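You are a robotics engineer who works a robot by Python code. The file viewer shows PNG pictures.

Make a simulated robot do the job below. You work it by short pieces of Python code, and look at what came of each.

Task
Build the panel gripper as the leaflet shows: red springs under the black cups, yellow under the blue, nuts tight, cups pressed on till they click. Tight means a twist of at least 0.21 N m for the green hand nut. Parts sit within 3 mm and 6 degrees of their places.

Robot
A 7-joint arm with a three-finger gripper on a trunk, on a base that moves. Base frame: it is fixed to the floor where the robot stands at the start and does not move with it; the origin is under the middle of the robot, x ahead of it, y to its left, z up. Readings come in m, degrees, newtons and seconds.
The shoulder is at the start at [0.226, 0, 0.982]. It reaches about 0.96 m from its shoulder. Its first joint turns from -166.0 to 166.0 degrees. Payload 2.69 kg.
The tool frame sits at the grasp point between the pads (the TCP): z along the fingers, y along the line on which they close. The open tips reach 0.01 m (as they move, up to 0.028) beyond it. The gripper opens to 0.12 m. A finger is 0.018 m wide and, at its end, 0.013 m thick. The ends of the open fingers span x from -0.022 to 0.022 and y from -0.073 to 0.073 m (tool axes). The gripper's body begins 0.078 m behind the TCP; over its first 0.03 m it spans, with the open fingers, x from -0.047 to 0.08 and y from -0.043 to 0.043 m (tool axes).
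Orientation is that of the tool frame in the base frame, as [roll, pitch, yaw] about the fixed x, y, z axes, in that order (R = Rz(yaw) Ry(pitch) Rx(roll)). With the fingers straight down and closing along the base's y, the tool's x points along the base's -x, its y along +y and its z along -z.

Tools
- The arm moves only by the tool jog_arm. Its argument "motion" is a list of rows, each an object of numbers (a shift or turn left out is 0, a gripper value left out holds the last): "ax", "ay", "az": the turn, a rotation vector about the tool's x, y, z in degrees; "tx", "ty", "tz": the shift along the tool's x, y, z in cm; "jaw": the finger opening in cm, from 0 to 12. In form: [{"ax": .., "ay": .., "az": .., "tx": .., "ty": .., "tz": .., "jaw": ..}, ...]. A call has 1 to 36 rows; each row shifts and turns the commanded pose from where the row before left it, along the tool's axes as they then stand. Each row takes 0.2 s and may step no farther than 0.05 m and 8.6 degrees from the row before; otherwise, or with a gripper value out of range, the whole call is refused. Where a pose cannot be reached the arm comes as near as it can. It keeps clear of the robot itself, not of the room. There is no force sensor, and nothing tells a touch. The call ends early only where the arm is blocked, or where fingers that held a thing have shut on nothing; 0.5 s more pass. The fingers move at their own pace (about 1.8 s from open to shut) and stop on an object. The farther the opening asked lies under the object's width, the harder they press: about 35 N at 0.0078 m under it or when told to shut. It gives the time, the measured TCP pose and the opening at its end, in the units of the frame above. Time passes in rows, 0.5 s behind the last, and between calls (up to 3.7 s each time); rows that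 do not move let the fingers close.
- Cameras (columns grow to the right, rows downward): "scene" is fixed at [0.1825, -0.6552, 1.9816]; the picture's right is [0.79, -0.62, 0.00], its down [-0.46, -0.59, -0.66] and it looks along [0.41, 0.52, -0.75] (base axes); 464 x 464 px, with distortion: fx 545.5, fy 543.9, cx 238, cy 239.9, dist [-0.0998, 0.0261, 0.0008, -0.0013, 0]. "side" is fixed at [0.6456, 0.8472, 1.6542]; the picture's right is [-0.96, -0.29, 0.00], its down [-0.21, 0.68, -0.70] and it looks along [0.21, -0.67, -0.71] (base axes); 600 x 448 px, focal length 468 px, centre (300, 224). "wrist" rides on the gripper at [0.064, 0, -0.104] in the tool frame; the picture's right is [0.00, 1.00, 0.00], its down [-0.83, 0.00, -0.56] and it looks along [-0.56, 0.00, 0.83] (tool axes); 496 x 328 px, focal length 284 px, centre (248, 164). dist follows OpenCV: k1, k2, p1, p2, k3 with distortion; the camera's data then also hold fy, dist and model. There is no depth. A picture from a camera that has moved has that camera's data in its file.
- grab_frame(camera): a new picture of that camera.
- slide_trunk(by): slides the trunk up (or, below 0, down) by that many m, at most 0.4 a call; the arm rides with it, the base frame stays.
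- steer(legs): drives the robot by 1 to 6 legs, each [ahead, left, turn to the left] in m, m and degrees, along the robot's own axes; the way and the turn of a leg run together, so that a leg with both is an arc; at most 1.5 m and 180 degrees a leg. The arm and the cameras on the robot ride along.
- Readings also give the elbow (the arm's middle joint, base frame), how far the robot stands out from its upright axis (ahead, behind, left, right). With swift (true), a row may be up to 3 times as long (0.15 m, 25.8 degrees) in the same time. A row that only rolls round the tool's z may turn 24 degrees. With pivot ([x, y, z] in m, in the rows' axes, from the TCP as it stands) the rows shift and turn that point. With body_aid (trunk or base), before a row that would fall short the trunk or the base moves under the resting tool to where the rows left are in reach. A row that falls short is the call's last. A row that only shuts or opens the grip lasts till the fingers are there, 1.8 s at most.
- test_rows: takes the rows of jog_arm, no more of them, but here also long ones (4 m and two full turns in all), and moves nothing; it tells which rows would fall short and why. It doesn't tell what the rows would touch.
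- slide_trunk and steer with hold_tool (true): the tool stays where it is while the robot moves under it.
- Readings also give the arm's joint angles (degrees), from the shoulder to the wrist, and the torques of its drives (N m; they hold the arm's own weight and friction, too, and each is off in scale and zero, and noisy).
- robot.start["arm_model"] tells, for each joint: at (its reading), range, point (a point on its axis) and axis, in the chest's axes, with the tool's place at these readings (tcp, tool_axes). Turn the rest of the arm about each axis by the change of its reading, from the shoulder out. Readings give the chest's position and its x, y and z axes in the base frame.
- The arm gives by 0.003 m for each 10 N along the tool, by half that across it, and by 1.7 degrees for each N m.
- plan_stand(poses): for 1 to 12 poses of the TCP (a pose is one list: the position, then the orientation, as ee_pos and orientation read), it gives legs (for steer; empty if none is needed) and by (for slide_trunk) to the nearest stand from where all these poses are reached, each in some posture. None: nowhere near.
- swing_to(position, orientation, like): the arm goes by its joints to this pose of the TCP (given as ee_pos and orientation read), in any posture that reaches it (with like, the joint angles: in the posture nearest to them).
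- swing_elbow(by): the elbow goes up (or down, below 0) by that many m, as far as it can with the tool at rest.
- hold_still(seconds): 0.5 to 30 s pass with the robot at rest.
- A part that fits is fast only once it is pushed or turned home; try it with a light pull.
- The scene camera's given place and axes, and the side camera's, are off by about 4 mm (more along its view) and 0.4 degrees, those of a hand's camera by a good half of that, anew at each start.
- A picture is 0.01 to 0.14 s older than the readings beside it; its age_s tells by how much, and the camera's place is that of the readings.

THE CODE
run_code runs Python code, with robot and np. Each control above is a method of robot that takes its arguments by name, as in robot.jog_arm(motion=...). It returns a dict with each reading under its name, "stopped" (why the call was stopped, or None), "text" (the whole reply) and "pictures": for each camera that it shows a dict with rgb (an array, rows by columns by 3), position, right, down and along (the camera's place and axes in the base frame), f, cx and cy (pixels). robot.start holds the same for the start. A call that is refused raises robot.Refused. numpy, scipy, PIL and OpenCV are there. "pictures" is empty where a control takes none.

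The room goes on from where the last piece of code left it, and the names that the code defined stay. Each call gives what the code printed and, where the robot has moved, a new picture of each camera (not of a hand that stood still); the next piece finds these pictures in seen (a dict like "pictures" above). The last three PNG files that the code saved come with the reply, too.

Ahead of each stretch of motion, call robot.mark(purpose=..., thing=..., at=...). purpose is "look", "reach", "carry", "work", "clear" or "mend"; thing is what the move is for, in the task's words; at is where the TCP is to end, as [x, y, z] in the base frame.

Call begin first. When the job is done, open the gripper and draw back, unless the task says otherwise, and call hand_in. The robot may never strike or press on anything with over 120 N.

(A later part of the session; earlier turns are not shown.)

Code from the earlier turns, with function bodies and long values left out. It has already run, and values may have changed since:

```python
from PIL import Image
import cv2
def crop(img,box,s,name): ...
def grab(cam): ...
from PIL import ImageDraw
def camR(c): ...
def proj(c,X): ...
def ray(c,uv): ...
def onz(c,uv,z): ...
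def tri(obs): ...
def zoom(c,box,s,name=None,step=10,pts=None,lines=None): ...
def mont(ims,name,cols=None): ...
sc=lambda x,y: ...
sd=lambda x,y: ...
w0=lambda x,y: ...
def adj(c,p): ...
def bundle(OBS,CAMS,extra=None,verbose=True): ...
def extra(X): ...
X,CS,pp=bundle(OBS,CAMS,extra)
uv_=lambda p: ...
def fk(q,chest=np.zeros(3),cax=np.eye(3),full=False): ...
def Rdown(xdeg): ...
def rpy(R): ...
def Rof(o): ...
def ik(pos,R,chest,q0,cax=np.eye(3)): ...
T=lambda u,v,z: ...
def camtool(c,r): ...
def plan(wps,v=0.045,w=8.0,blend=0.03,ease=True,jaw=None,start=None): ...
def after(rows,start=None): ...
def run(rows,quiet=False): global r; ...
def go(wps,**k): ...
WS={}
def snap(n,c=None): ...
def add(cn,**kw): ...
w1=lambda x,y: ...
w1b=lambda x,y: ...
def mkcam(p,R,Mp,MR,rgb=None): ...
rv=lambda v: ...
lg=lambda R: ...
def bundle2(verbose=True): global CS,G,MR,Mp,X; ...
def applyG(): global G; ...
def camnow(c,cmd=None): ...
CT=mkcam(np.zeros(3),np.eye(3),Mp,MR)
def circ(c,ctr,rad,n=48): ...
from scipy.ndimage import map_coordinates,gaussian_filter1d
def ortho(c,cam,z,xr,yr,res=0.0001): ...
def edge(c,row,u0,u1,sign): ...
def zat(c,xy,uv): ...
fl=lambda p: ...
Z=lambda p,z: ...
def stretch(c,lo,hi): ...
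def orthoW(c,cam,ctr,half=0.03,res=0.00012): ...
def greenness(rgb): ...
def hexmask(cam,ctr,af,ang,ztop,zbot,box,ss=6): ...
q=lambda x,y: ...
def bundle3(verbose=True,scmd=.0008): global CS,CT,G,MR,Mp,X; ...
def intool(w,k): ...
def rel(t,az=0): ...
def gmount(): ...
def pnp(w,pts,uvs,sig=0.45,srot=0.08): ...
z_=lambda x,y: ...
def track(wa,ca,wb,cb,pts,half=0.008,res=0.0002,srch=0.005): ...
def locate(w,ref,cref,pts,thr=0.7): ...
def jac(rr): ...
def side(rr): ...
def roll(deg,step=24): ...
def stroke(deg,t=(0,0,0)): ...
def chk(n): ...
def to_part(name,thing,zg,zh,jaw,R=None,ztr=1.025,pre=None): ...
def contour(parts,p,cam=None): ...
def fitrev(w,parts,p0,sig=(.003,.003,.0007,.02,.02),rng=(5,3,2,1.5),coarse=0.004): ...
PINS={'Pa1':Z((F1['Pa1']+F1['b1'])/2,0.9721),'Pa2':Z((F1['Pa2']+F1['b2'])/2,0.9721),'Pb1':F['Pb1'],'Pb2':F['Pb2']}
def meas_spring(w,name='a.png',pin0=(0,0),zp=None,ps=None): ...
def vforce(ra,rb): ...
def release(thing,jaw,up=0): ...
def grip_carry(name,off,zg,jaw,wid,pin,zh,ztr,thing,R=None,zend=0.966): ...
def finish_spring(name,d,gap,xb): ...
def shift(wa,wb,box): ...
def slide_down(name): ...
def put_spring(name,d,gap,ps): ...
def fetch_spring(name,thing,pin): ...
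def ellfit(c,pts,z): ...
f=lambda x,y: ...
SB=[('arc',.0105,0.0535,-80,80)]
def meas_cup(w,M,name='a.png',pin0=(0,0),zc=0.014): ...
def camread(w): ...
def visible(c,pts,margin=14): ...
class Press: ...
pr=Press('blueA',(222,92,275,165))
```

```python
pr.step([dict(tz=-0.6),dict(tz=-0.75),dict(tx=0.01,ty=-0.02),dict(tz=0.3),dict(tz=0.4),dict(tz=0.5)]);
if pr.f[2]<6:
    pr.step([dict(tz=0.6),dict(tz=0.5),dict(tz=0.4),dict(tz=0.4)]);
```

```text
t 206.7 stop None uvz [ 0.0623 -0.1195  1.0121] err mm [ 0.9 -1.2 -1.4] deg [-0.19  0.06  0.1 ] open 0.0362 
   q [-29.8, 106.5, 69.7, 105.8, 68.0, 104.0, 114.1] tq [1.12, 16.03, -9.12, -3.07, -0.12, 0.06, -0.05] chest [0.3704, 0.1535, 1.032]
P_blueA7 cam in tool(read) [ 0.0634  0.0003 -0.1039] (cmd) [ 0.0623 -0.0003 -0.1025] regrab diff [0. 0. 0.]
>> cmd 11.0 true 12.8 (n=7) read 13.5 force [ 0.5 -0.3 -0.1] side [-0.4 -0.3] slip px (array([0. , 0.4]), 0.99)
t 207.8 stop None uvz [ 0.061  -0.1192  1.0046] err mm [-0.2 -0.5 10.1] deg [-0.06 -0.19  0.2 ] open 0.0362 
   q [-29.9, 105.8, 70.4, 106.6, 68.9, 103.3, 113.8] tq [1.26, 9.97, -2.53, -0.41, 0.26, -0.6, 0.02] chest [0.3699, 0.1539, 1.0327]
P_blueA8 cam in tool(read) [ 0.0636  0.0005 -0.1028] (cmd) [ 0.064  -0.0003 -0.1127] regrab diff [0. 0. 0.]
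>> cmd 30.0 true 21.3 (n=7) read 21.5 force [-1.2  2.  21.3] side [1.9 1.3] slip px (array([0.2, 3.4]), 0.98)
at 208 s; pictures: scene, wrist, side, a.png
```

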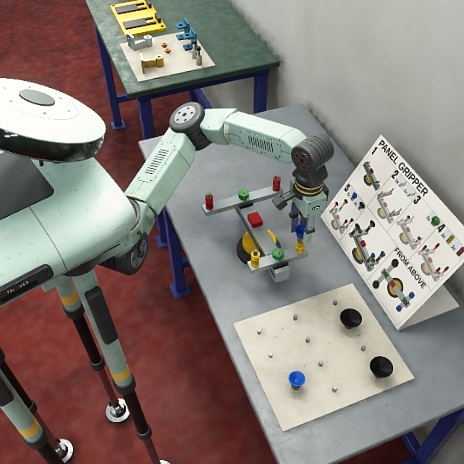

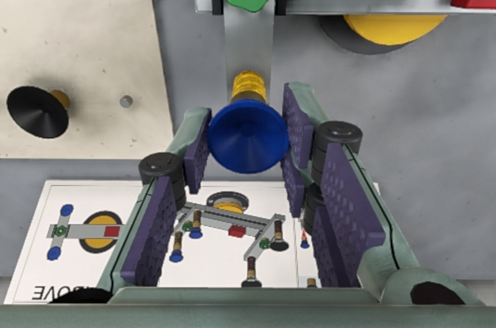

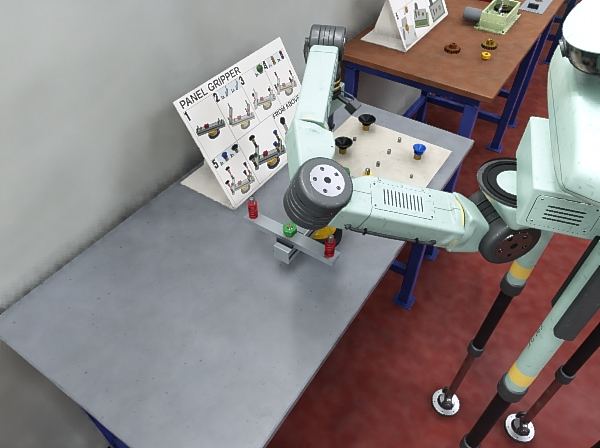

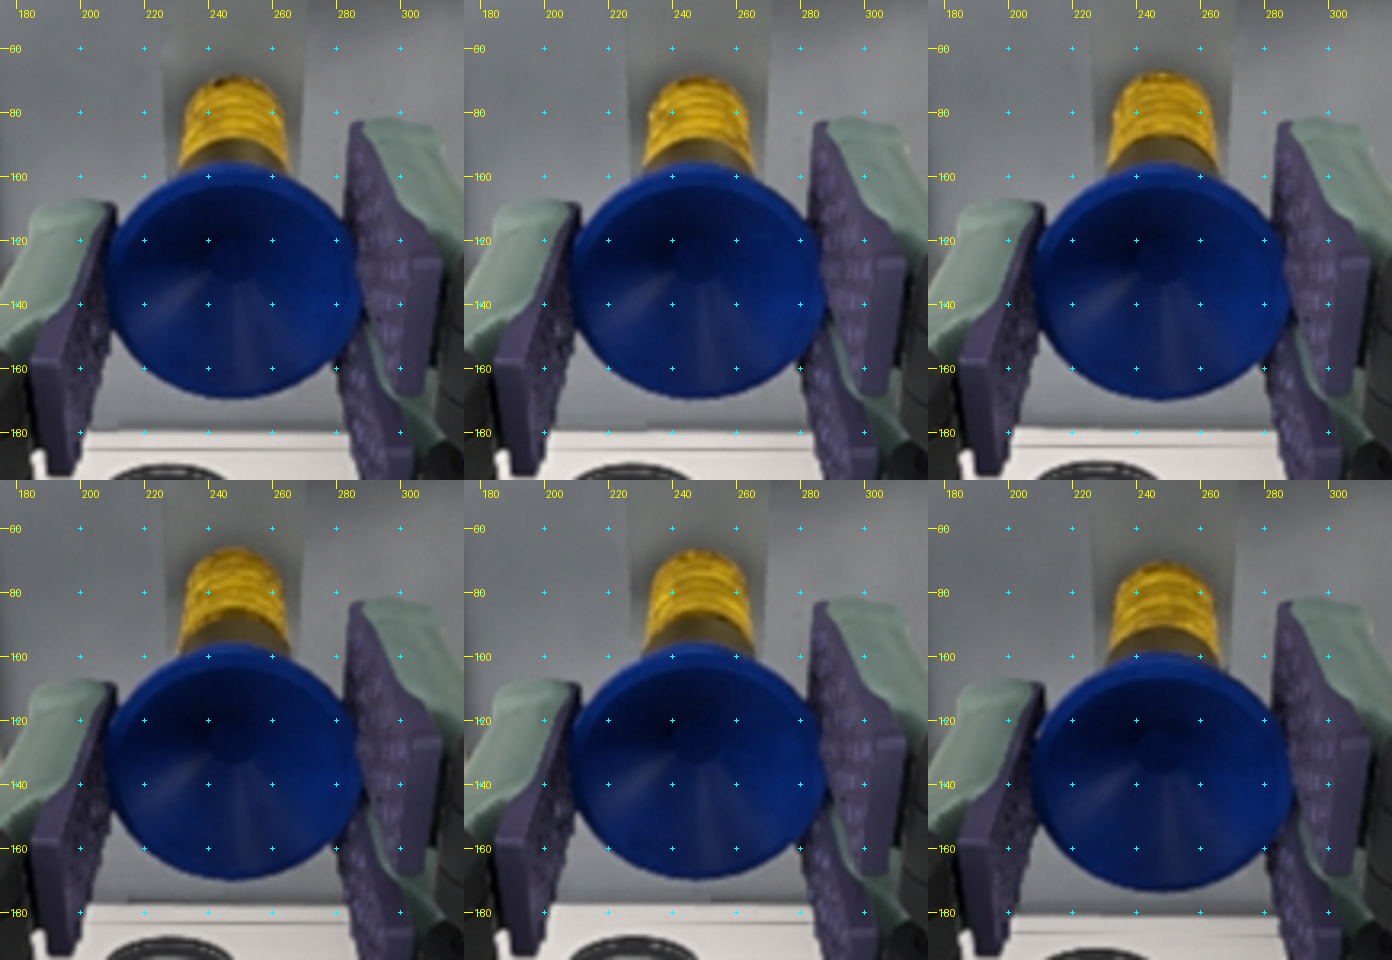

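```python
names=['C_blueA','L_blueA','P_blueA1','P_blueA2','P_blueA4','P_blueA8']
mont([zoom(WS[n],(225,55,272,105),9.5,step=5) for n in names],'a.png',3)
# unroll the near side of the spring by height above the bar
strips=[]
for n,dz in zip(names,[-6,0,11.9,16.5,18.2,21.3]):
    w=WS[n]; zp=0.0531-dz/1000
    pp,_=fitrev(w,SB,[0.001,0,zp,0,0],sig=(.003,.003,.00005,.001,.001),coarse=.003)
    hs=np.arange(0.06,-0.005,-0.0001); ys=np.arange(-.008,.008,.0001); HH,YY=np.meshgrid(hs,ys,indexing='ij')
    uv=proj(CT,np.stack([pp[0]+np.sqrt(.0105**2-YY.ravel()**2),pp[1]+YY.ravel(),zp+.0535-HH.ravel()],1))
    im=np.stack([map_coordinates(w['rgb'][:,:,k].astype(float),[uv[:,1]-.5,uv[:,0]-.5],order=3).reshape(HH.shape) for k in range(3)],2)
    im=Image.fromarray(np.clip(im*1.2,0,255).astype(np.uint8)); d=ImageDraw.Draw(im)
    for h in range(0,60,5): y=(60-h)*10; d.line([(0,y),(10,y)],fill=(0,255,255)); d.text((12,y-5),str(h),fill=(0,255,255))
    strips.append(im); print(n,pp[:3]*1000)
mont(strips,'b.png')
w=WS['G_redA']; zoom(np.ascontiguousarray(WS['W8']['rgb'][::-1,::-1]),(380,25,496,140),9,'c.png',step=0)
```

```text
C_blueA [ 1.0028 -1.4375 59.0999]
L_blueA [ 0.7859  0.7102 53.0999]
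P_blueA1 [ 1.3123  0.2881 41.1999]
P_blueA2 [ 1.2296  0.238  36.5999]
P_blueA4 [ 1.042   0.5815 34.8999]
P_blueA8 [ 0.5367  0.8969 31.7999]
at 208 s; pictures: a.png, b.png, c.png
```

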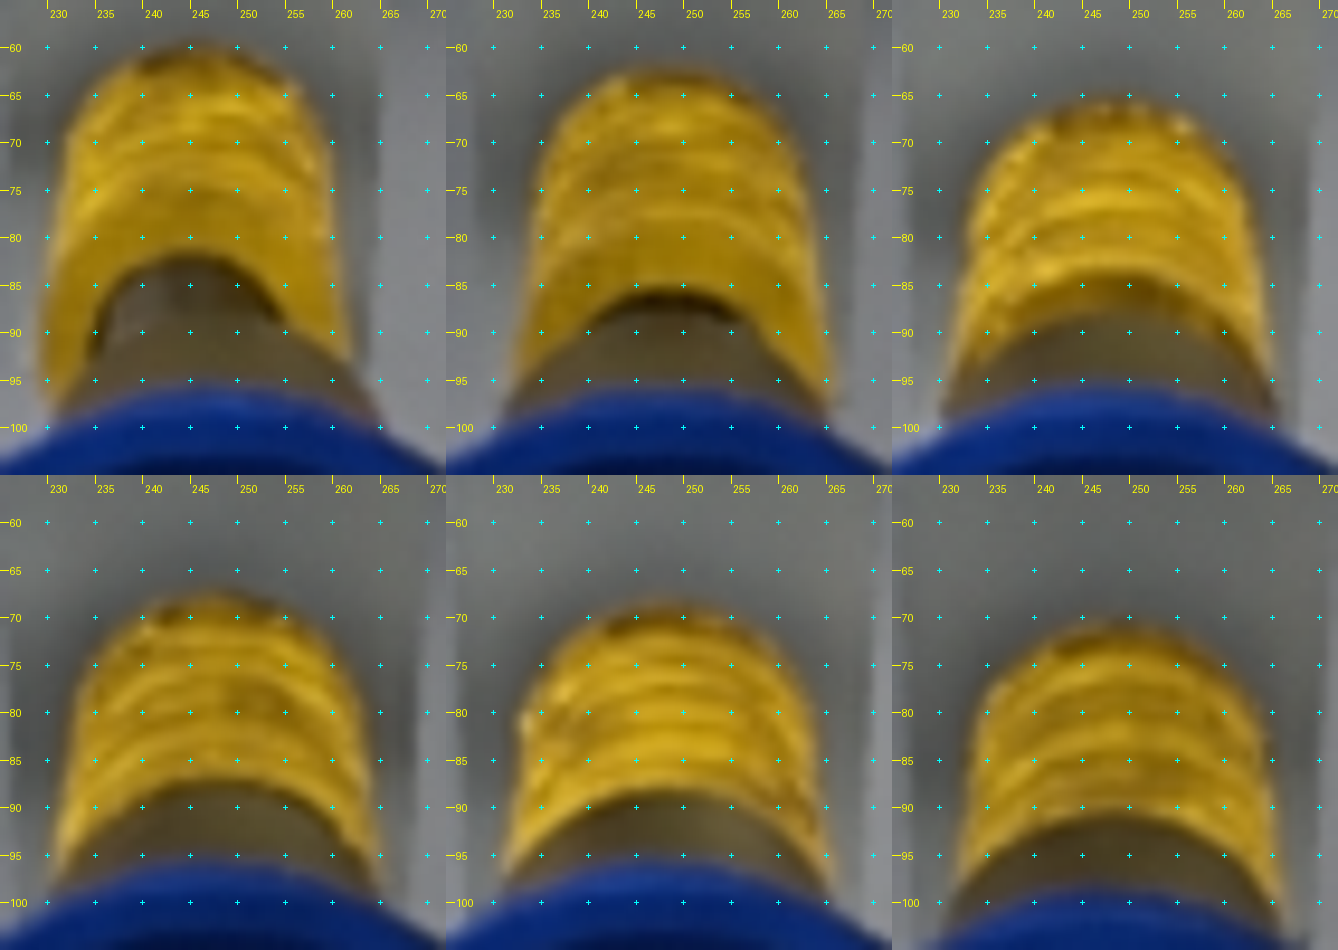

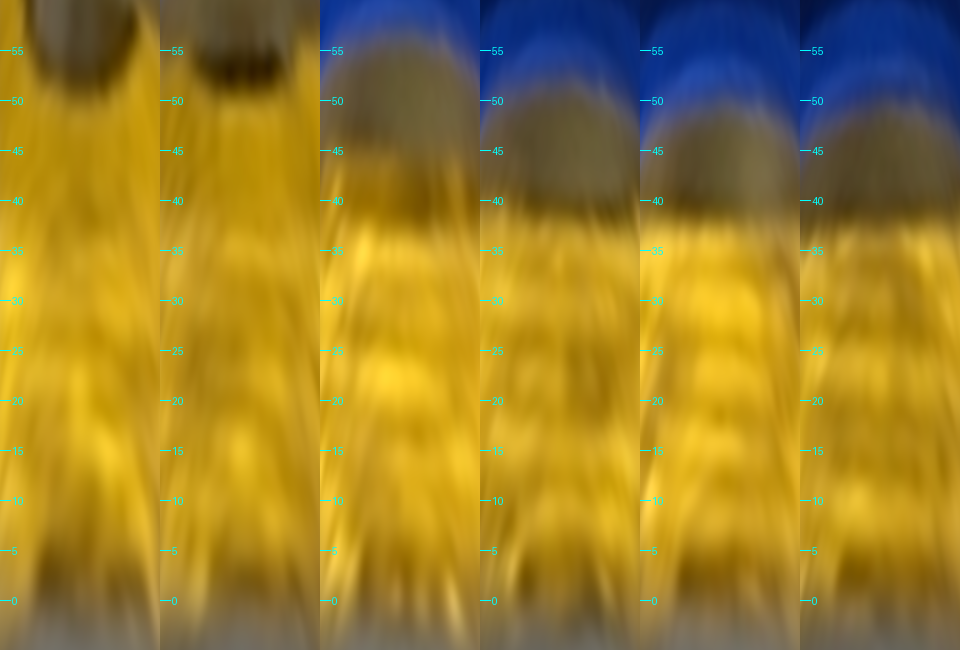

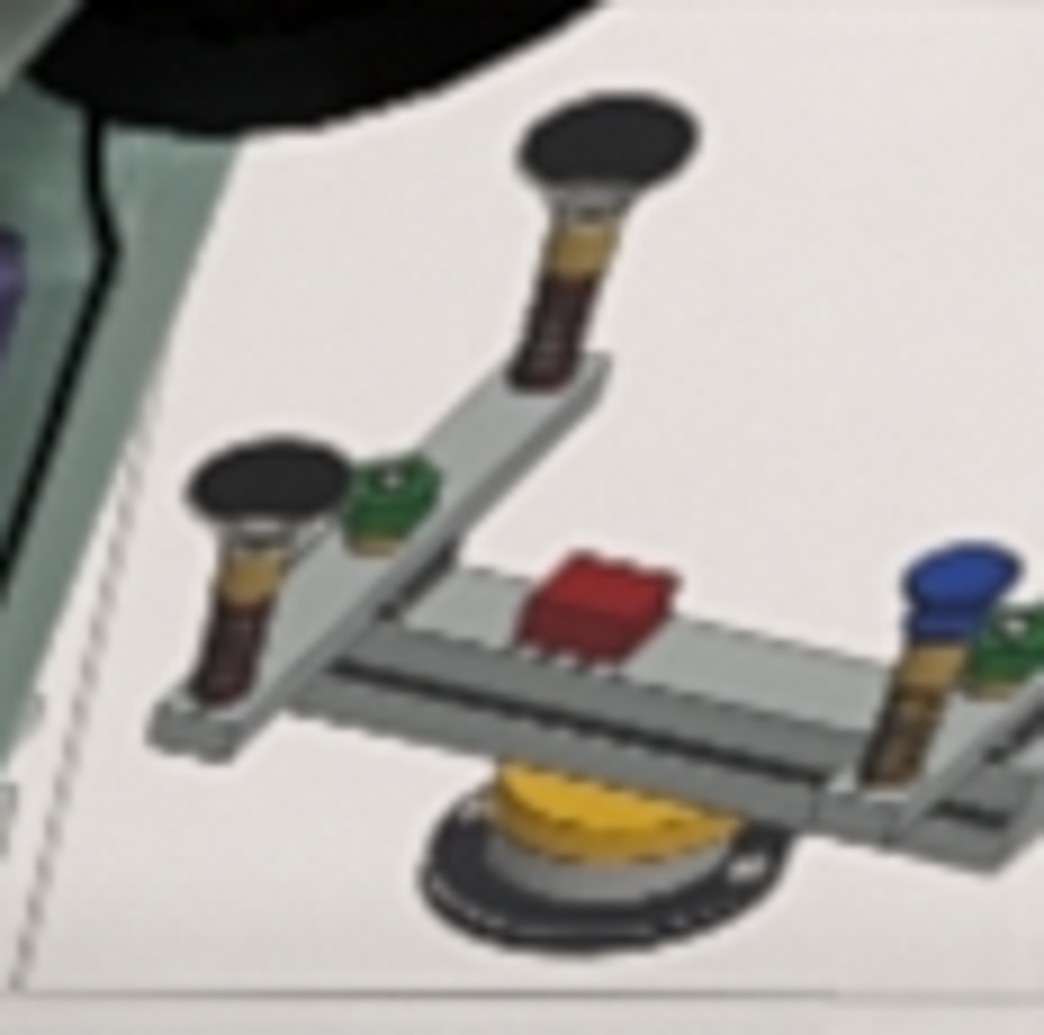

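```python
pr.step([dict(tz=-0.5),dict(tz=-0.45),dict(tz=-0.25)]);
```

```text
t 208.8 stop None uvz [ 0.0612 -0.1173  1.006 ] err mm [ 0.5  1.2 -0.5] deg [-0.12 -0.07 -0.  ] open 0.036 
   q [-30.0, 106.0, 70.1, 106.4, 68.5, 103.6, 114.0] tq [0.3, 15.37, -9.17, -3.55, 0.17, 0.18, -0.01] chest [0.3709, 0.1533, 1.0331]
P_blueA9 cam in tool(read) [ 0.0627 -0.0004 -0.1038] (cmd) [ 0.0628  0.0011 -0.1032] regrab diff [0. 0. 0.]
>> cmd 18.0 true 19.3 (n=7) read 19.7 force [-0.6 -1.   0. ] side [ 0.4 -1.2] slip px (array([0.2, 3.8]), 0.98)
at 209 s; pictures: scene, wrist, side, a.png
```

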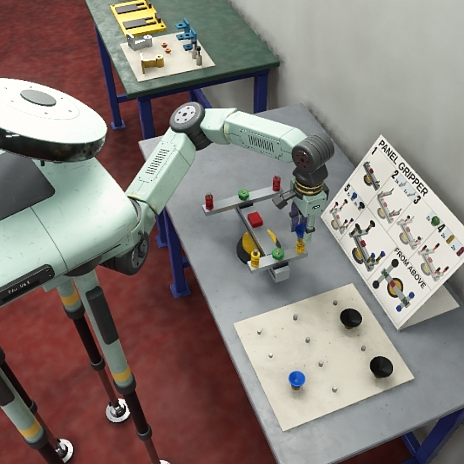

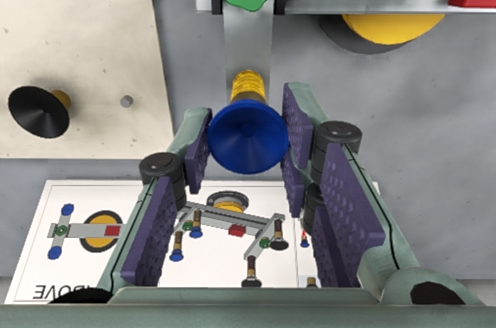

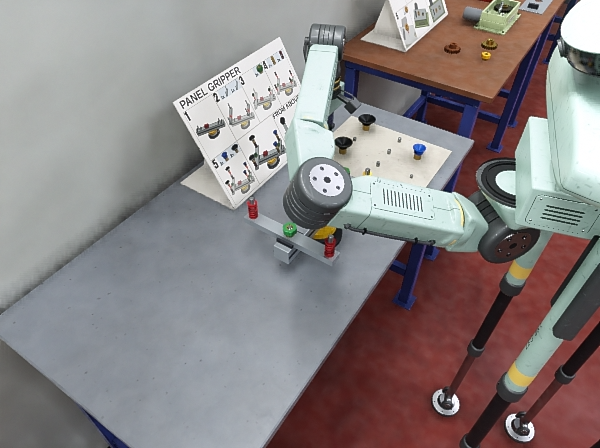

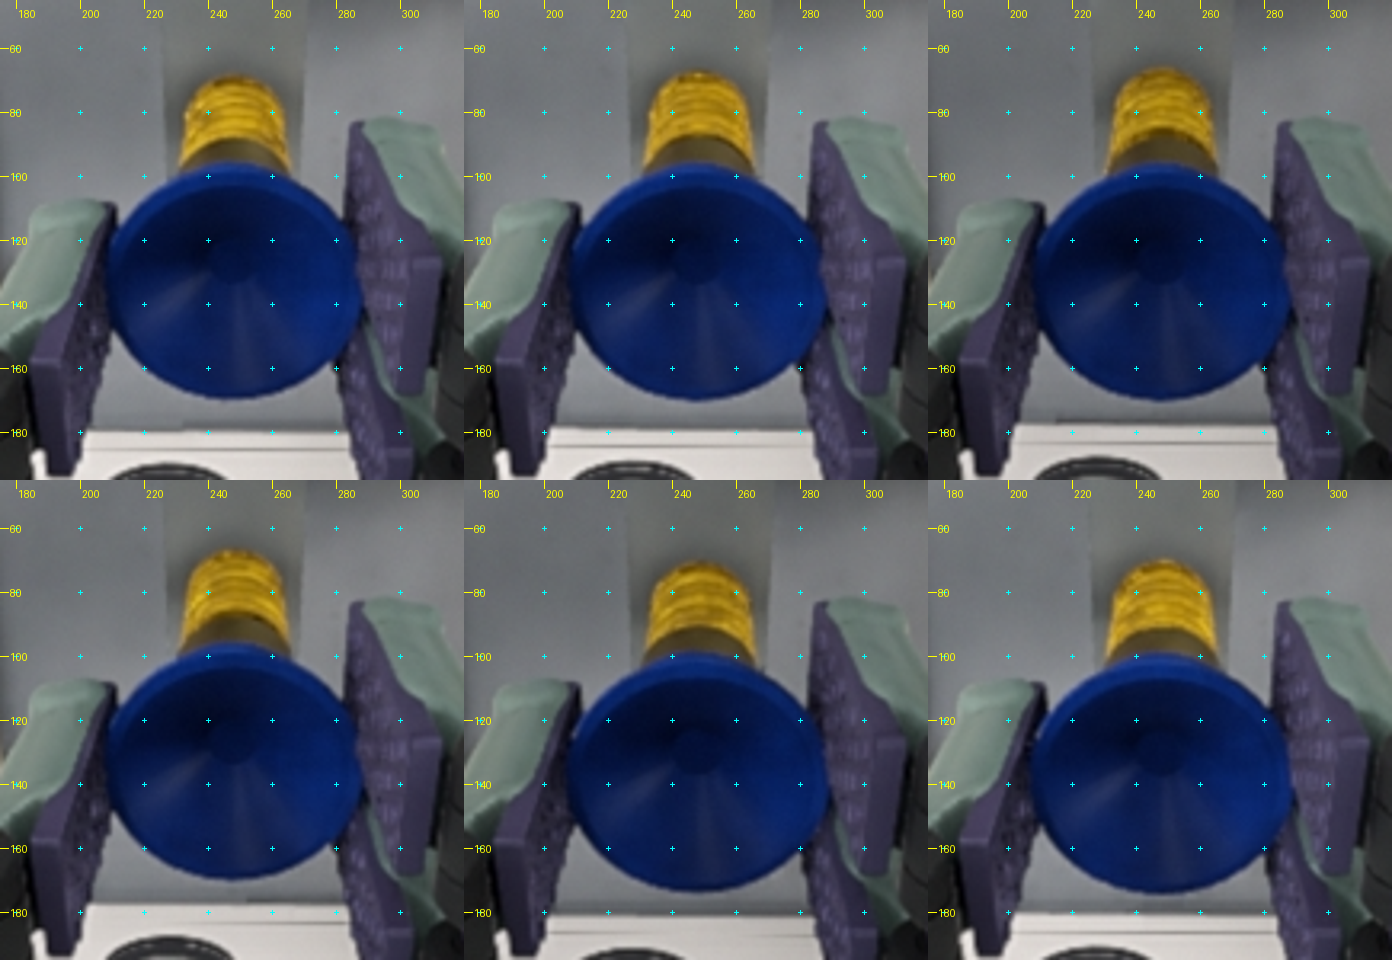

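```python
pr.step([dict(tz=-0.7),dict(tz=-0.85),dict(ty=-0.01),dict(tz=0.3),dict(tz=0.5),dict(tz=0.6),dict(tz=0.42)]);
if pr.dz>19:
    run([dict(jaw=4.2),dict(tz=-1.1),dict(tz=-1.0),dict(jaw=2.2)]); wT=snap('T_blueA')
    zoom(wT,(175,45,320,195),6,'b.png')
```

```text
t 210.4 stop None uvz [ 0.0634 -0.1174  1.0042] err mm [2.6 0.6 0.4] deg [ 0. -0.  0.] open 0.036 
   q [-29.8, 105.8, 70.4, 106.2, 68.8, 103.6, 114.0] tq [0.42, 15.41, -8.62, -2.89, 0.41, -0.51, -0.13] chest [0.3706, 0.1535, 1.0333]
P_blueA10 cam in tool(read) [ 0.0634 -0.0015 -0.1033] (cmd) [ 0.0611 -0.0002 -0.1037] regrab diff [0. 0. 0.]
>> cmd 20.7 true 21.5 (n=6) read 21.7 force [-1.7  1.3  2.6] side [2.3 0.8] slip px (array([0.2, 3.8]), 0.98)
t 212.4 stop None uvz [ 0.0626 -0.1185  1.025 ] err mm [ 1.5 -0.2  0.2] deg [-0.03 -0.1   0.  ] open 0.0217 
   q [-29.5, 107.3, 68.7, 104.3, 67.1, 105.3, 114.5] tq [1.06, 15.23, -8.95, -3.09, 0.03, -0.04, -0.09] chest [0.3709, 0.1534, 1.0332]
T_blueA cam in tool(read) [ 0.0628 -0.0004 -0.1033] (cmd) [ 0.0614 -0.0002 -0.1034] regrab diff [0. 0. 0.]
at 212 s; pictures: scene, wrist, side, a.png, b.png
```

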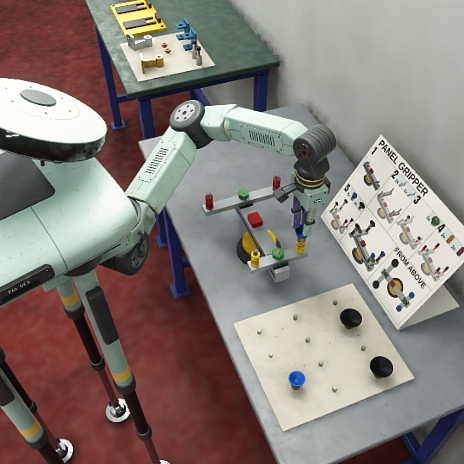

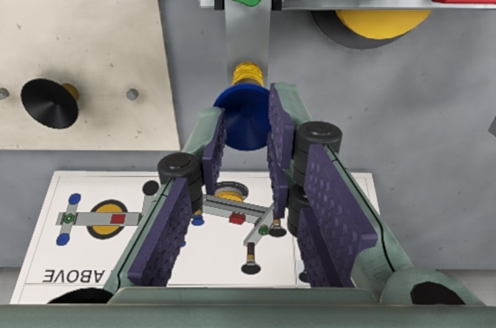

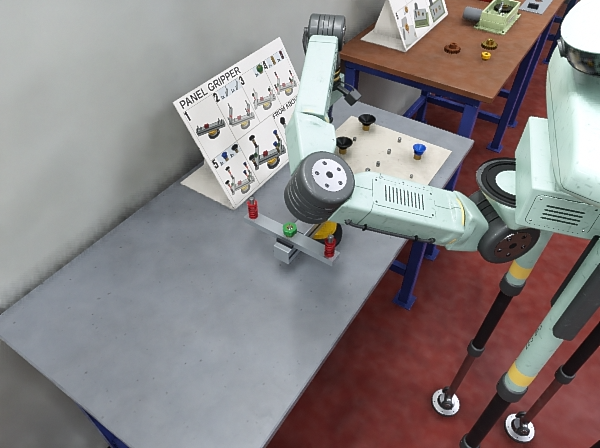

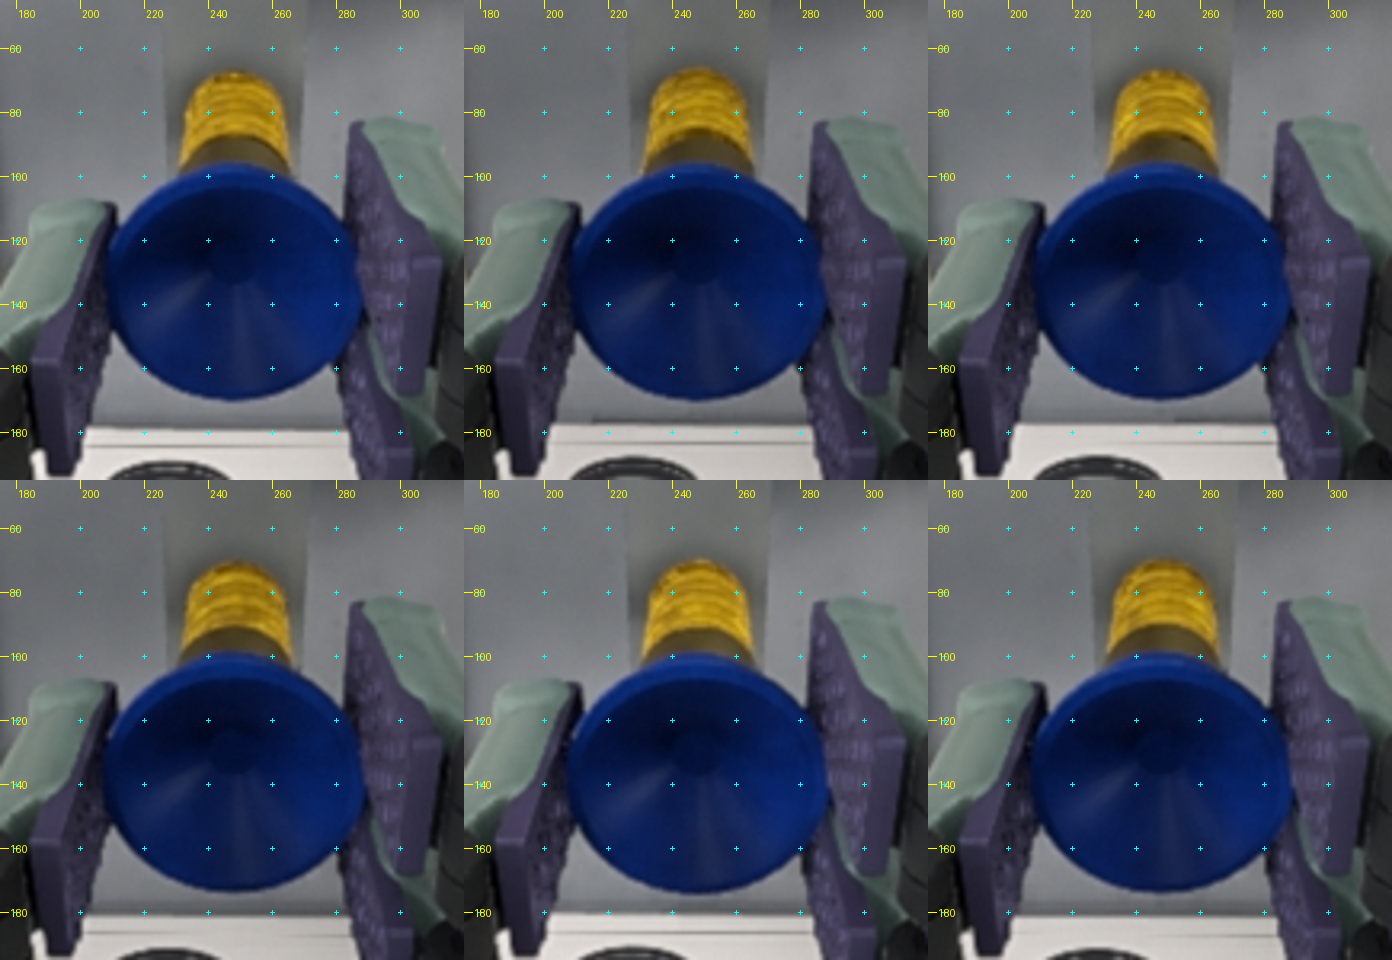

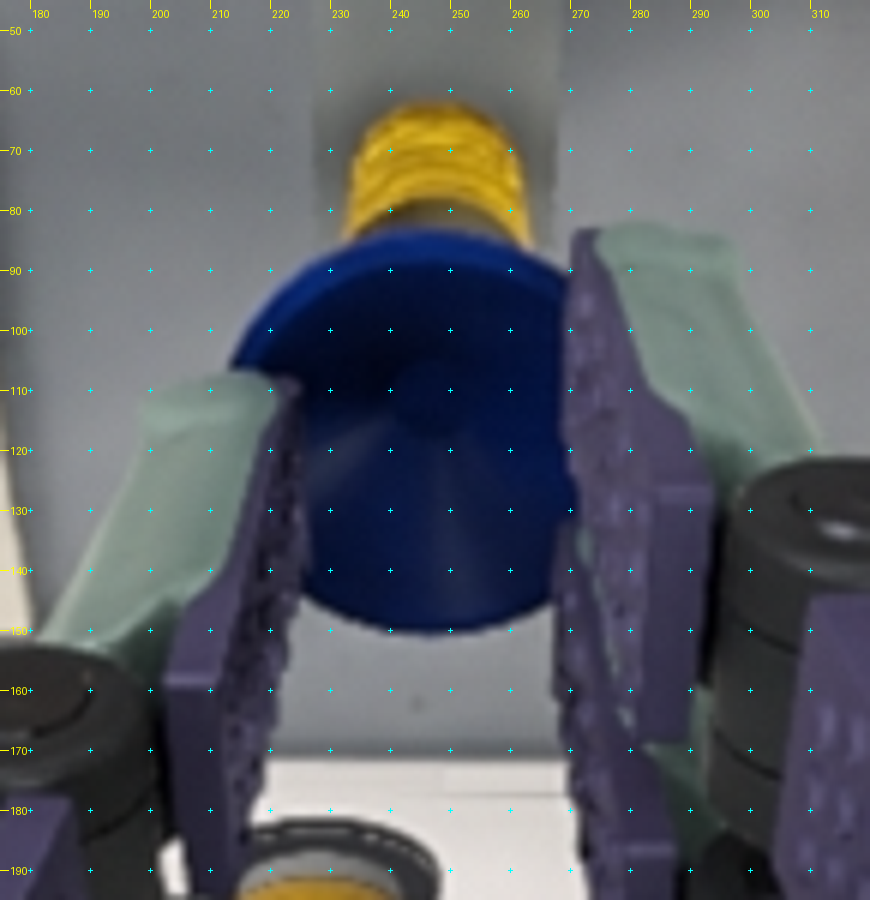

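```python
pr.ims=[]
pr.step([dict(tz=0.4),dict(tz=0.3)]); d0=pr.dz
pr.step([dict(tz=0.5),dict(tz=0.5)]);
```

```text
t 213.0 stop None uvz [ 0.0624 -0.1184  1.0248] err mm [ 1.3 -0.1  7. ] deg [-0.15 -0.16  0.2 ] open 0.0217 
   q [-29.5, 107.1, 68.7, 104.5, 67.4, 105.1, 114.4] tq [0.55, 11.07, -3.74, -0.59, -0.05, 0.13, 0.08] chest [0.37, 0.153, 1.0342]
P_blueA11 cam in tool(read) [ 0.0635  0.0016 -0.1023] (cmd) [ 0.0626  0.0018 -0.1091] regrab diff [0. 0. 0.]
>> cmd 6.7 true 0.4 (n=6) read 1.5 force [ 0.4 -0.6 16.8] side [-0.3 -0.7] slip px (array([-4.4, -8. ]), 0.35)
t 213.6 stop None uvz [ 0.0622 -0.1186  1.0247] err mm [ 1.1 -0.2 16.9] deg [-0.24 -0.45 -0.  ] open 0.0217 
   q [-29.5, 107.0, 68.8, 104.6, 67.7, 104.9, 114.4] tq [2.55, 5.82, 3.16, 2.32, -0.34, -0.58, -0.09] chest [0.3689, 0.1547, 1.0343]
P_blueA12 cam in tool(read) [ 0.0624  0.0008 -0.1029] (cmd) [ 0.0622  0.0011 -0.1192] regrab diff [0. 0. 0.]
>> cmd 16.7 true 0.4 (n=6) read 1.4 force [ 1.   2.5 37.8] side [-0.2  2.2] slip px (array([-4.2, -8. ]), 0.36)
at 214 s; pictures: scene, wrist, side, a.png
```

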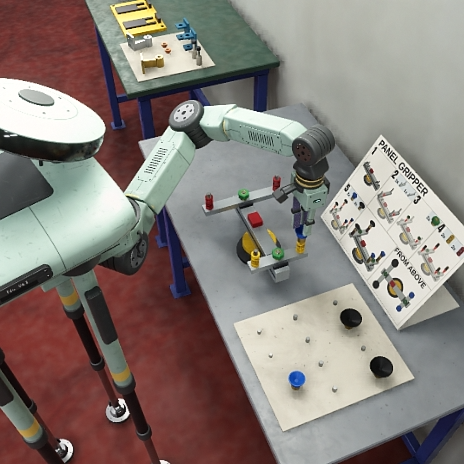

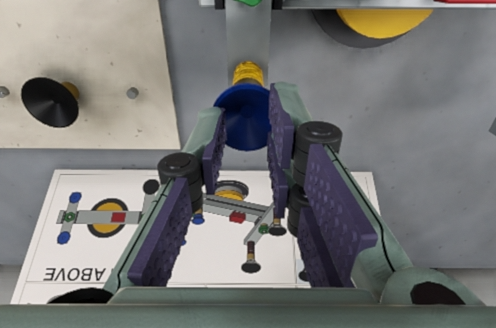

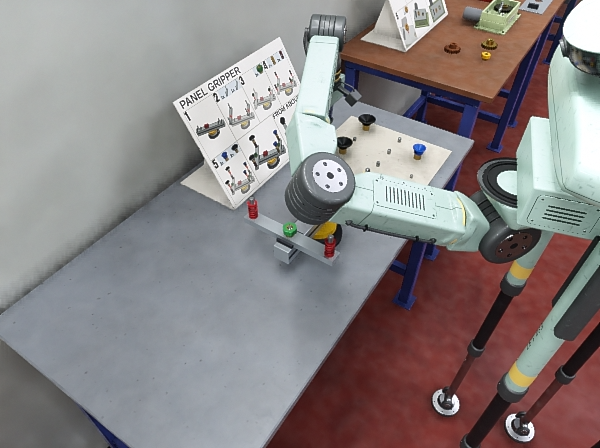

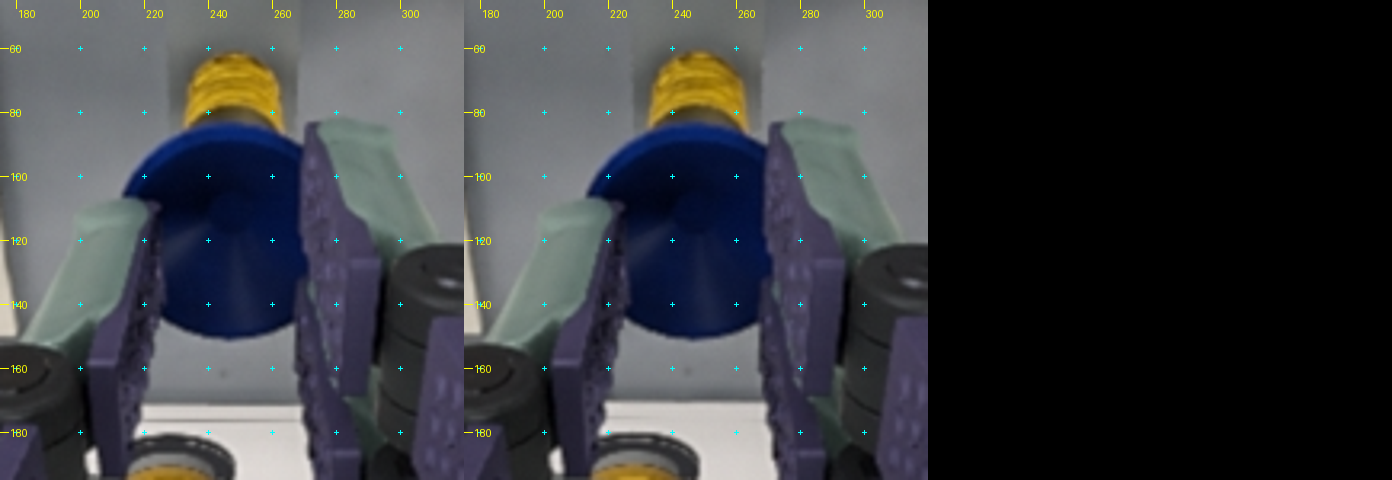

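```python
pr.ims=[]
pr.step([dict(tz=-0.9),dict(tz=-1.0),dict(jaw=4.3),dict(tz=0.9),dict(tz=0.8),dict(tz=0.3),dict(jaw=2.9)]); dg=pr.dz; wg=WS['P_blueA%d'%pr.k]
for k in range(4):
    w=pr.step([dict(tz=-0.08)]); print('   rise',round(dg-pr.dz,2),shift(wg,w,(222,92,275,165)),shift(wg,w,(10,80,175,165)))
    if dg-pr.dz>1.0: break
```

```text
t 216.5 stop None uvz [ 0.0635 -0.1199  1.0072] err mm [ 1.9 -1.8  0.4] deg [ 0.26 -0.18  0.1 ] open 0.0365 
   q [-29.5, 106.0, 70.1, 106.1, 68.8, 103.9, 113.8] tq [1.6, 15.86, -9.38, -2.54, -0.38, -0.53, -0.02] chest [0.3697, 0.1541, 1.033]
P_blueA13 cam in tool(read) [ 0.0633  0.0002 -0.1041] (cmd) [ 0.0611 -0.0016 -0.1044] regrab diff [0. 0. 0.]
>> cmd 17.7 true 18.7 (n=7) read 18.3 force [1.3 1.9 0.4] side [-0.5  2.1] slip px (array([ 0.2, -1. ]), 0.98)
t 217.0 stop None uvz [ 0.0635 -0.1199  1.0076] err mm [ 1.9 -1.8  0. ] deg [ 0.16 -0.15  0.  ] open 0.0365 
   q [-29.6, 106.0, 70.1, 106.0, 68.7, 103.9, 113.9] tq [1.05, 16.03, -9.6, -2.97, -0.28, -0.23, 0.02] chest [0.3698, 0.154, 1.033]
P_blueA14 cam in tool(read) [ 0.063   0.0009 -0.1033] (cmd) [ 0.0609 -0.0006 -0.1032] regrab diff [0. 0. 0.]
>> cmd 16.9 true 18.3 (n=7) read 18.3 force [ 0.9  0.7 -0.8] side [-0.6  0.9] slip px (array([ 0.2, -1. ]), 0.98)
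   rise 0.43 (array([0., 0.]), 1.0) (array([0.6, 0. ]), 1.0)
t 217.5 stop None uvz [ 0.0623 -0.1192  1.0082] err mm [ 1.  -0.8 -0.2] deg [ 0.16 -0.15  0.  ] open 0.0365 
   q [-29.6, 106.0, 70.0, 105.9, 68.6, 104.0, 113.9] tq [0.99, 16.18, -9.72, -3.17, -0.15, -0.13, 0.02] chest [0.3697, 0.154, 1.033]
P_blueA15 cam in tool(read) [ 0.061  -0.0004 -0.1038] (cmd) [ 0.06   -0.0013 -0.1035] regrab diff [0. 0. 0.]
>> cmd 16.1 true 17.6 (n=7) read 17.4 force [ 0.5  0.3 -1.3] side [-0.3  0.4] slip px (array([ 0.2, -1. ]), 0.98)
   rise 1.15 (array([0.2, 0. ]), 1.0) (array([ 1.2, -0.6]), 1.0)
at 218 s; pictures: scene, wrist, side, a.png
```

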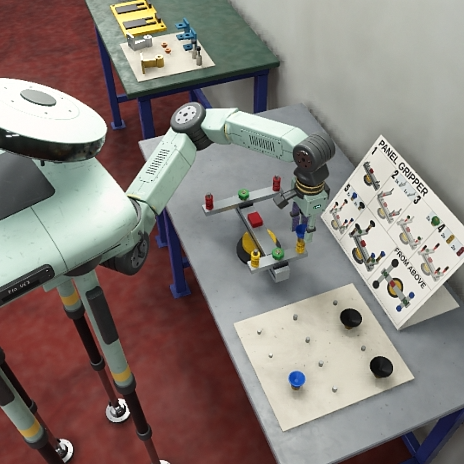

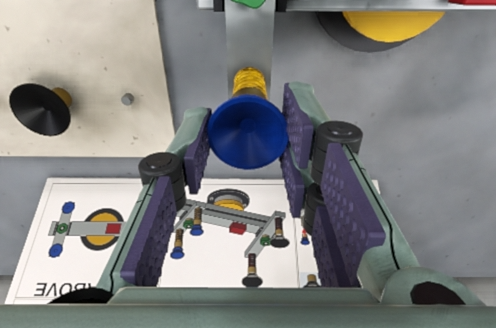

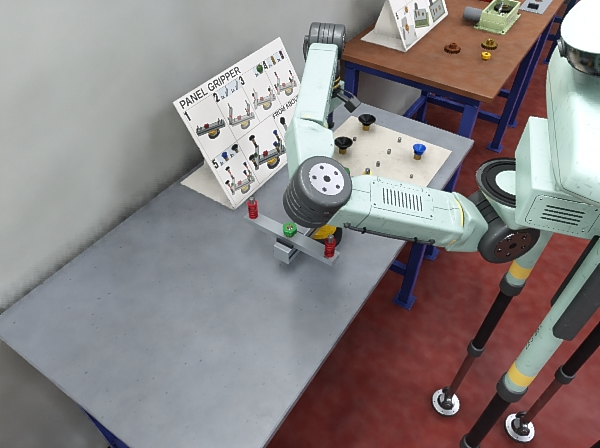

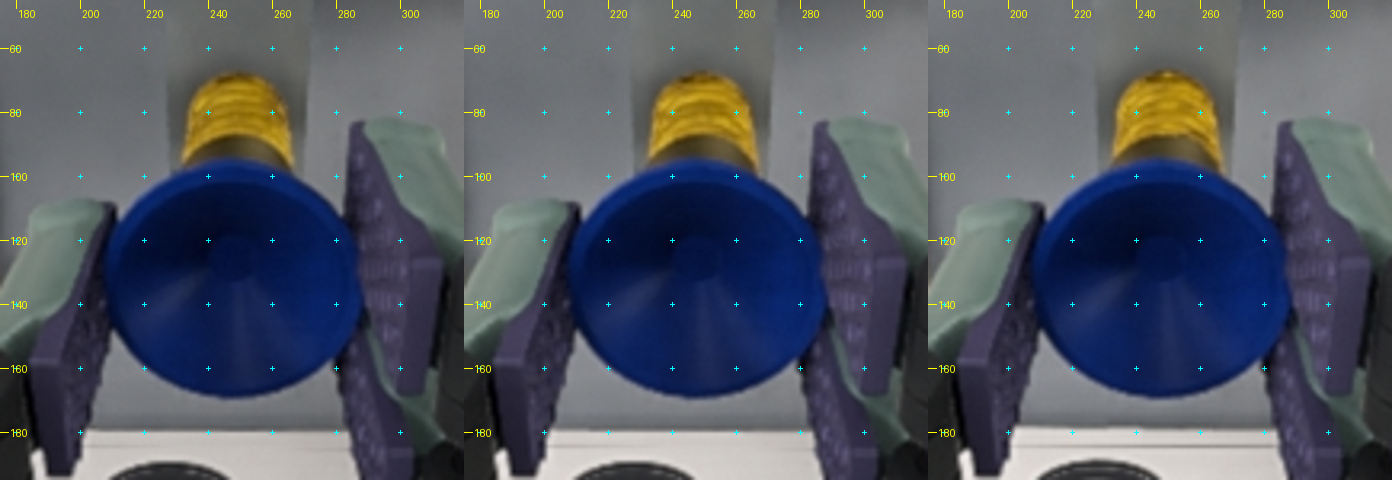

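```python
A=X['lf'].copy(); B=tri([(CS['SC'],np.array((397.7,330.5))),(CS['SD'],np.array((321.5,131))),(CS['W13'],np.array(q(153,522))),(CS['W11'],np.array(q(108,573)))])[0]; Cc=tri([(CS['SC'],np.array((381,134.5))),(CS['SD'],np.array((173,101.5)))])[0]
ex=(B-A)/np.linalg.norm(B-A); ey=Cc-A; ey-=ex*(ey@ex); Hh=np.linalg.norm(ey); ey/=Hh; print(np.linalg.norm(B-A),Hh)
def leaf(w,xr,yr,res):
    c=camread(w); xs=np.arange(*xr,res); ys=np.arange(yr[1],yr[0],-res); XX,YY=np.meshgrid(xs,ys)
    Pw=A+XX.ravel()[:,None]*ex+YY.ravel()[:,None]*ey; uv=proj(c,Pw)
    im=np.stack([map_coordinates(w['rgb'][:,:,k].astype(float),[uv[:,1]-.5,uv[:,0]-.5],order=3).reshape(XX.shape) for k in range(3)],2)
    return np.clip(im,0,255).astype(np.uint8)
mont([Image.fromarray(leaf(WS[n],(0,0.28),(0,0.15),0.0004)) for n in ('W13','W8','W37','C_yelB','C_redA','L_redA','W23','H_redA')],'a.png',2)
Image.fromarray(leaf(WS['C_redA'],(0,0.28),(0,0.15),0.0002)).save('b.png')
```

```text
0.42076228443150404 0.3012164908040448
at 218 s; pictures: a.png, b.png
```

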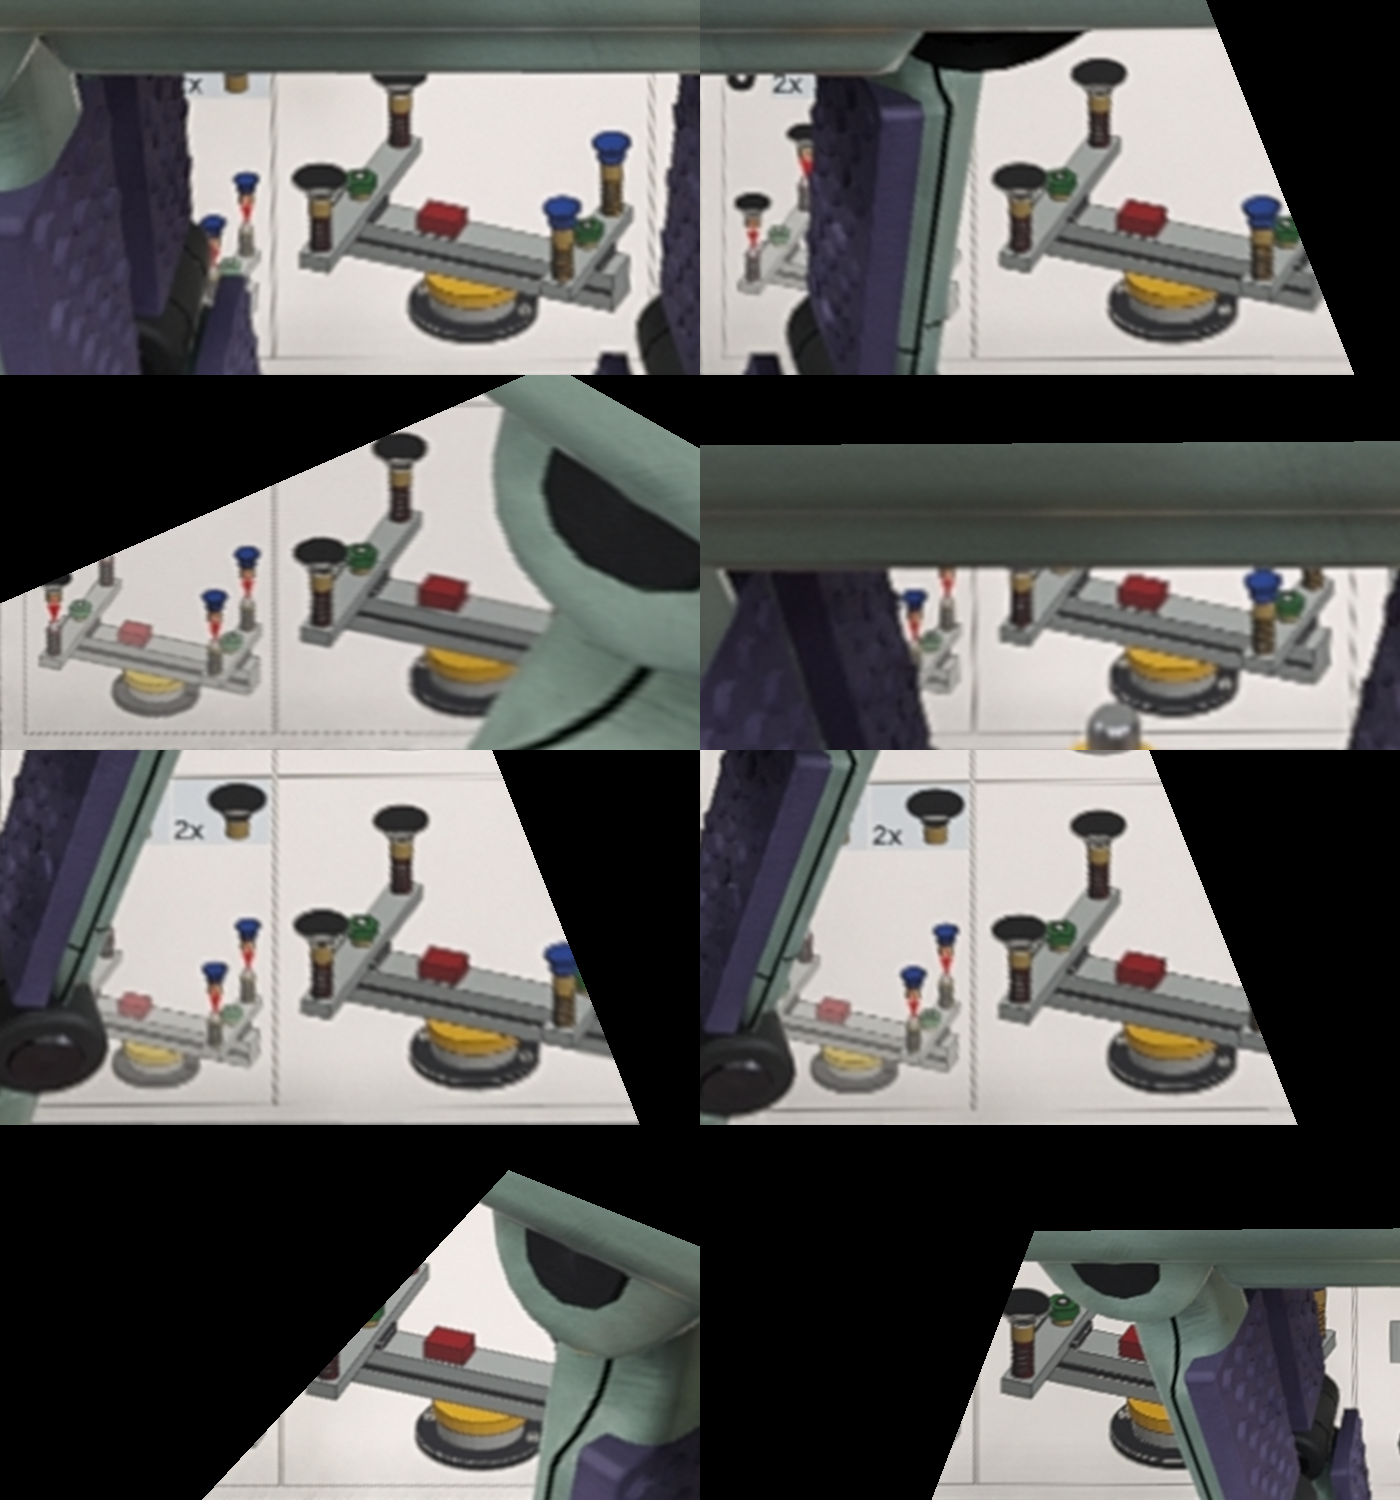

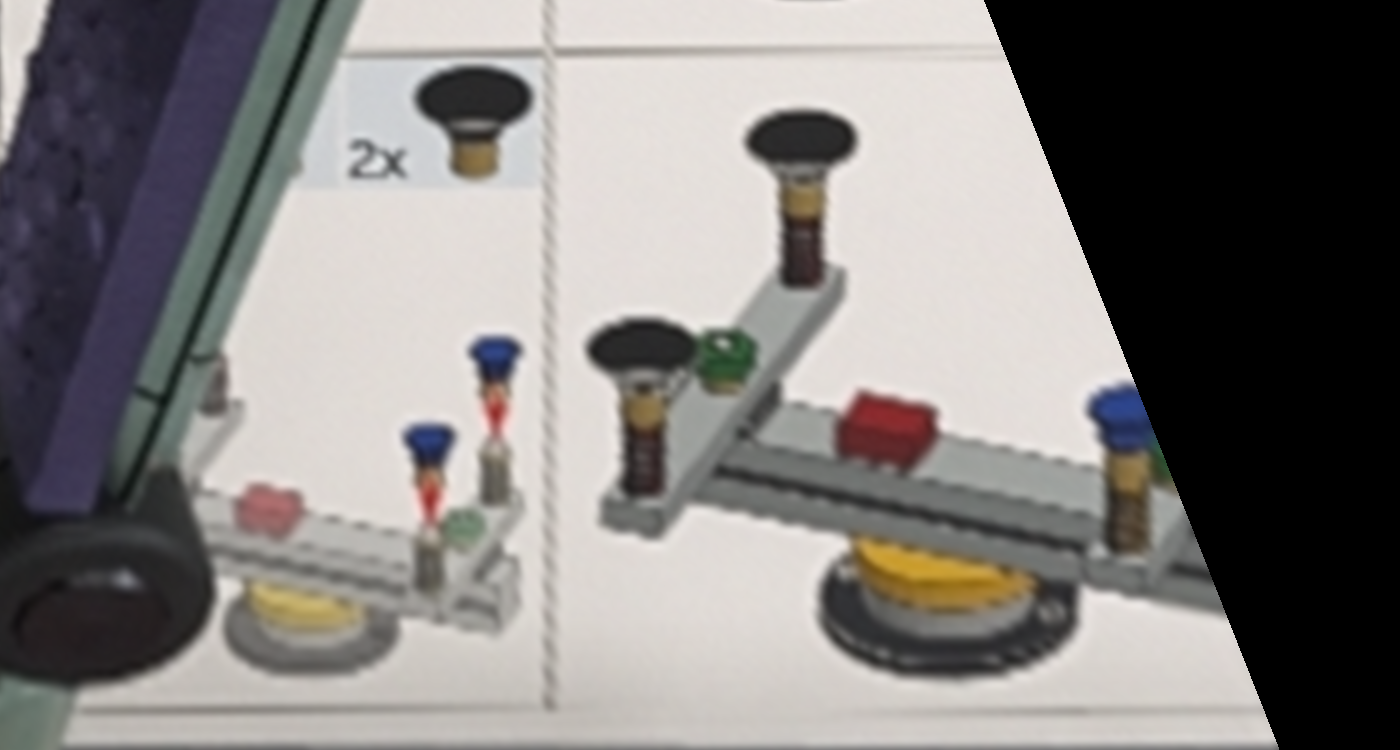

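```python
xr,yr,res=(0.11,0.26),(0.01,0.135),0.000125
def fingermask(w):
    f=w['rgb'].astype(float); br=(f.min(2)>150).astype(np.uint8)
    m=cv2.morphologyEx(br,cv2.MORPH_CLOSE,np.ones((3,3),np.uint8)); return m
ref=leaf(WS['W13'],xr,yr,res); g0=cv2.cvtColor(ref,cv2.COLOR_RGB2GRAY).astype(np.float32)
box=(820,330,1180,900); T0=g0[box[1]:box[3],box[0]:box[2]]; acc=[]
for n,w in WS.items():
    if 'r' not in w: continue
    im=leaf(w,xr,yr,res); g=cv2.cvtColor(im,cv2.COLOR_RGB2GRAY).astype(np.float32)
    m=cv2.matchTemplate(g[box[1]-30:box[3]+30,box[0]-30:1200],T0,cv2.TM_CCOEFF_NORMED); _,mx,_,l=cv2.minMaxLoc(m)
    if mx>0.9:
        Wm=np.array([[1,0,box[0]-30+l[0]],[0,1,box[1]-30+l[1]]],np.float32)
        try: cc,Wm=cv2.findTransformECC(T0,g,Wm,cv2.MOTION_AFFINE)
        except Exception as e: continue
        acc.append(cv2.warpAffine(im,Wm,(T0.shape[1],T0.shape[0]),flags=cv2.INTER_CUBIC+cv2.WARP_INVERSE_MAP)); print(n,round(cc,3),Wm[0,0],Wm[1,1])
S=np.mean(acc,0); S=np.clip(S+1.2*(S-cv2.GaussianBlur(S,(0,0),6)),0,255).astype(np.uint8)
zoom(S,(0,0,360,570),2.2,'a.png',step=20)
zoom(ref,(0,0,1200,1000),1.1,'b.png',step=50)
s2=np.mean([grab('scene')['rgb'] for i in range(4)],0).astype(np.uint8); c=CS['SC']; pb=PINS['Pb1']
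mont([zoom(s2,(285,213,317,258),18,step=5),zoom(s2,(285,213,317,258),18,step=5,lines=[circ(c,Z(pb,.918),.0105),circ(c,Z(pb,.958),.011),circ(c,Z(pb,.998),.018)])],'c.png')
```

```text
W13 1.0 0.99994075 0.9999608
W26_0 0.98 0.9931486 0.9937083
W28_2 0.971 0.98920107 0.9891815
at 218 s; pictures: a.png, b.png, c.png
```

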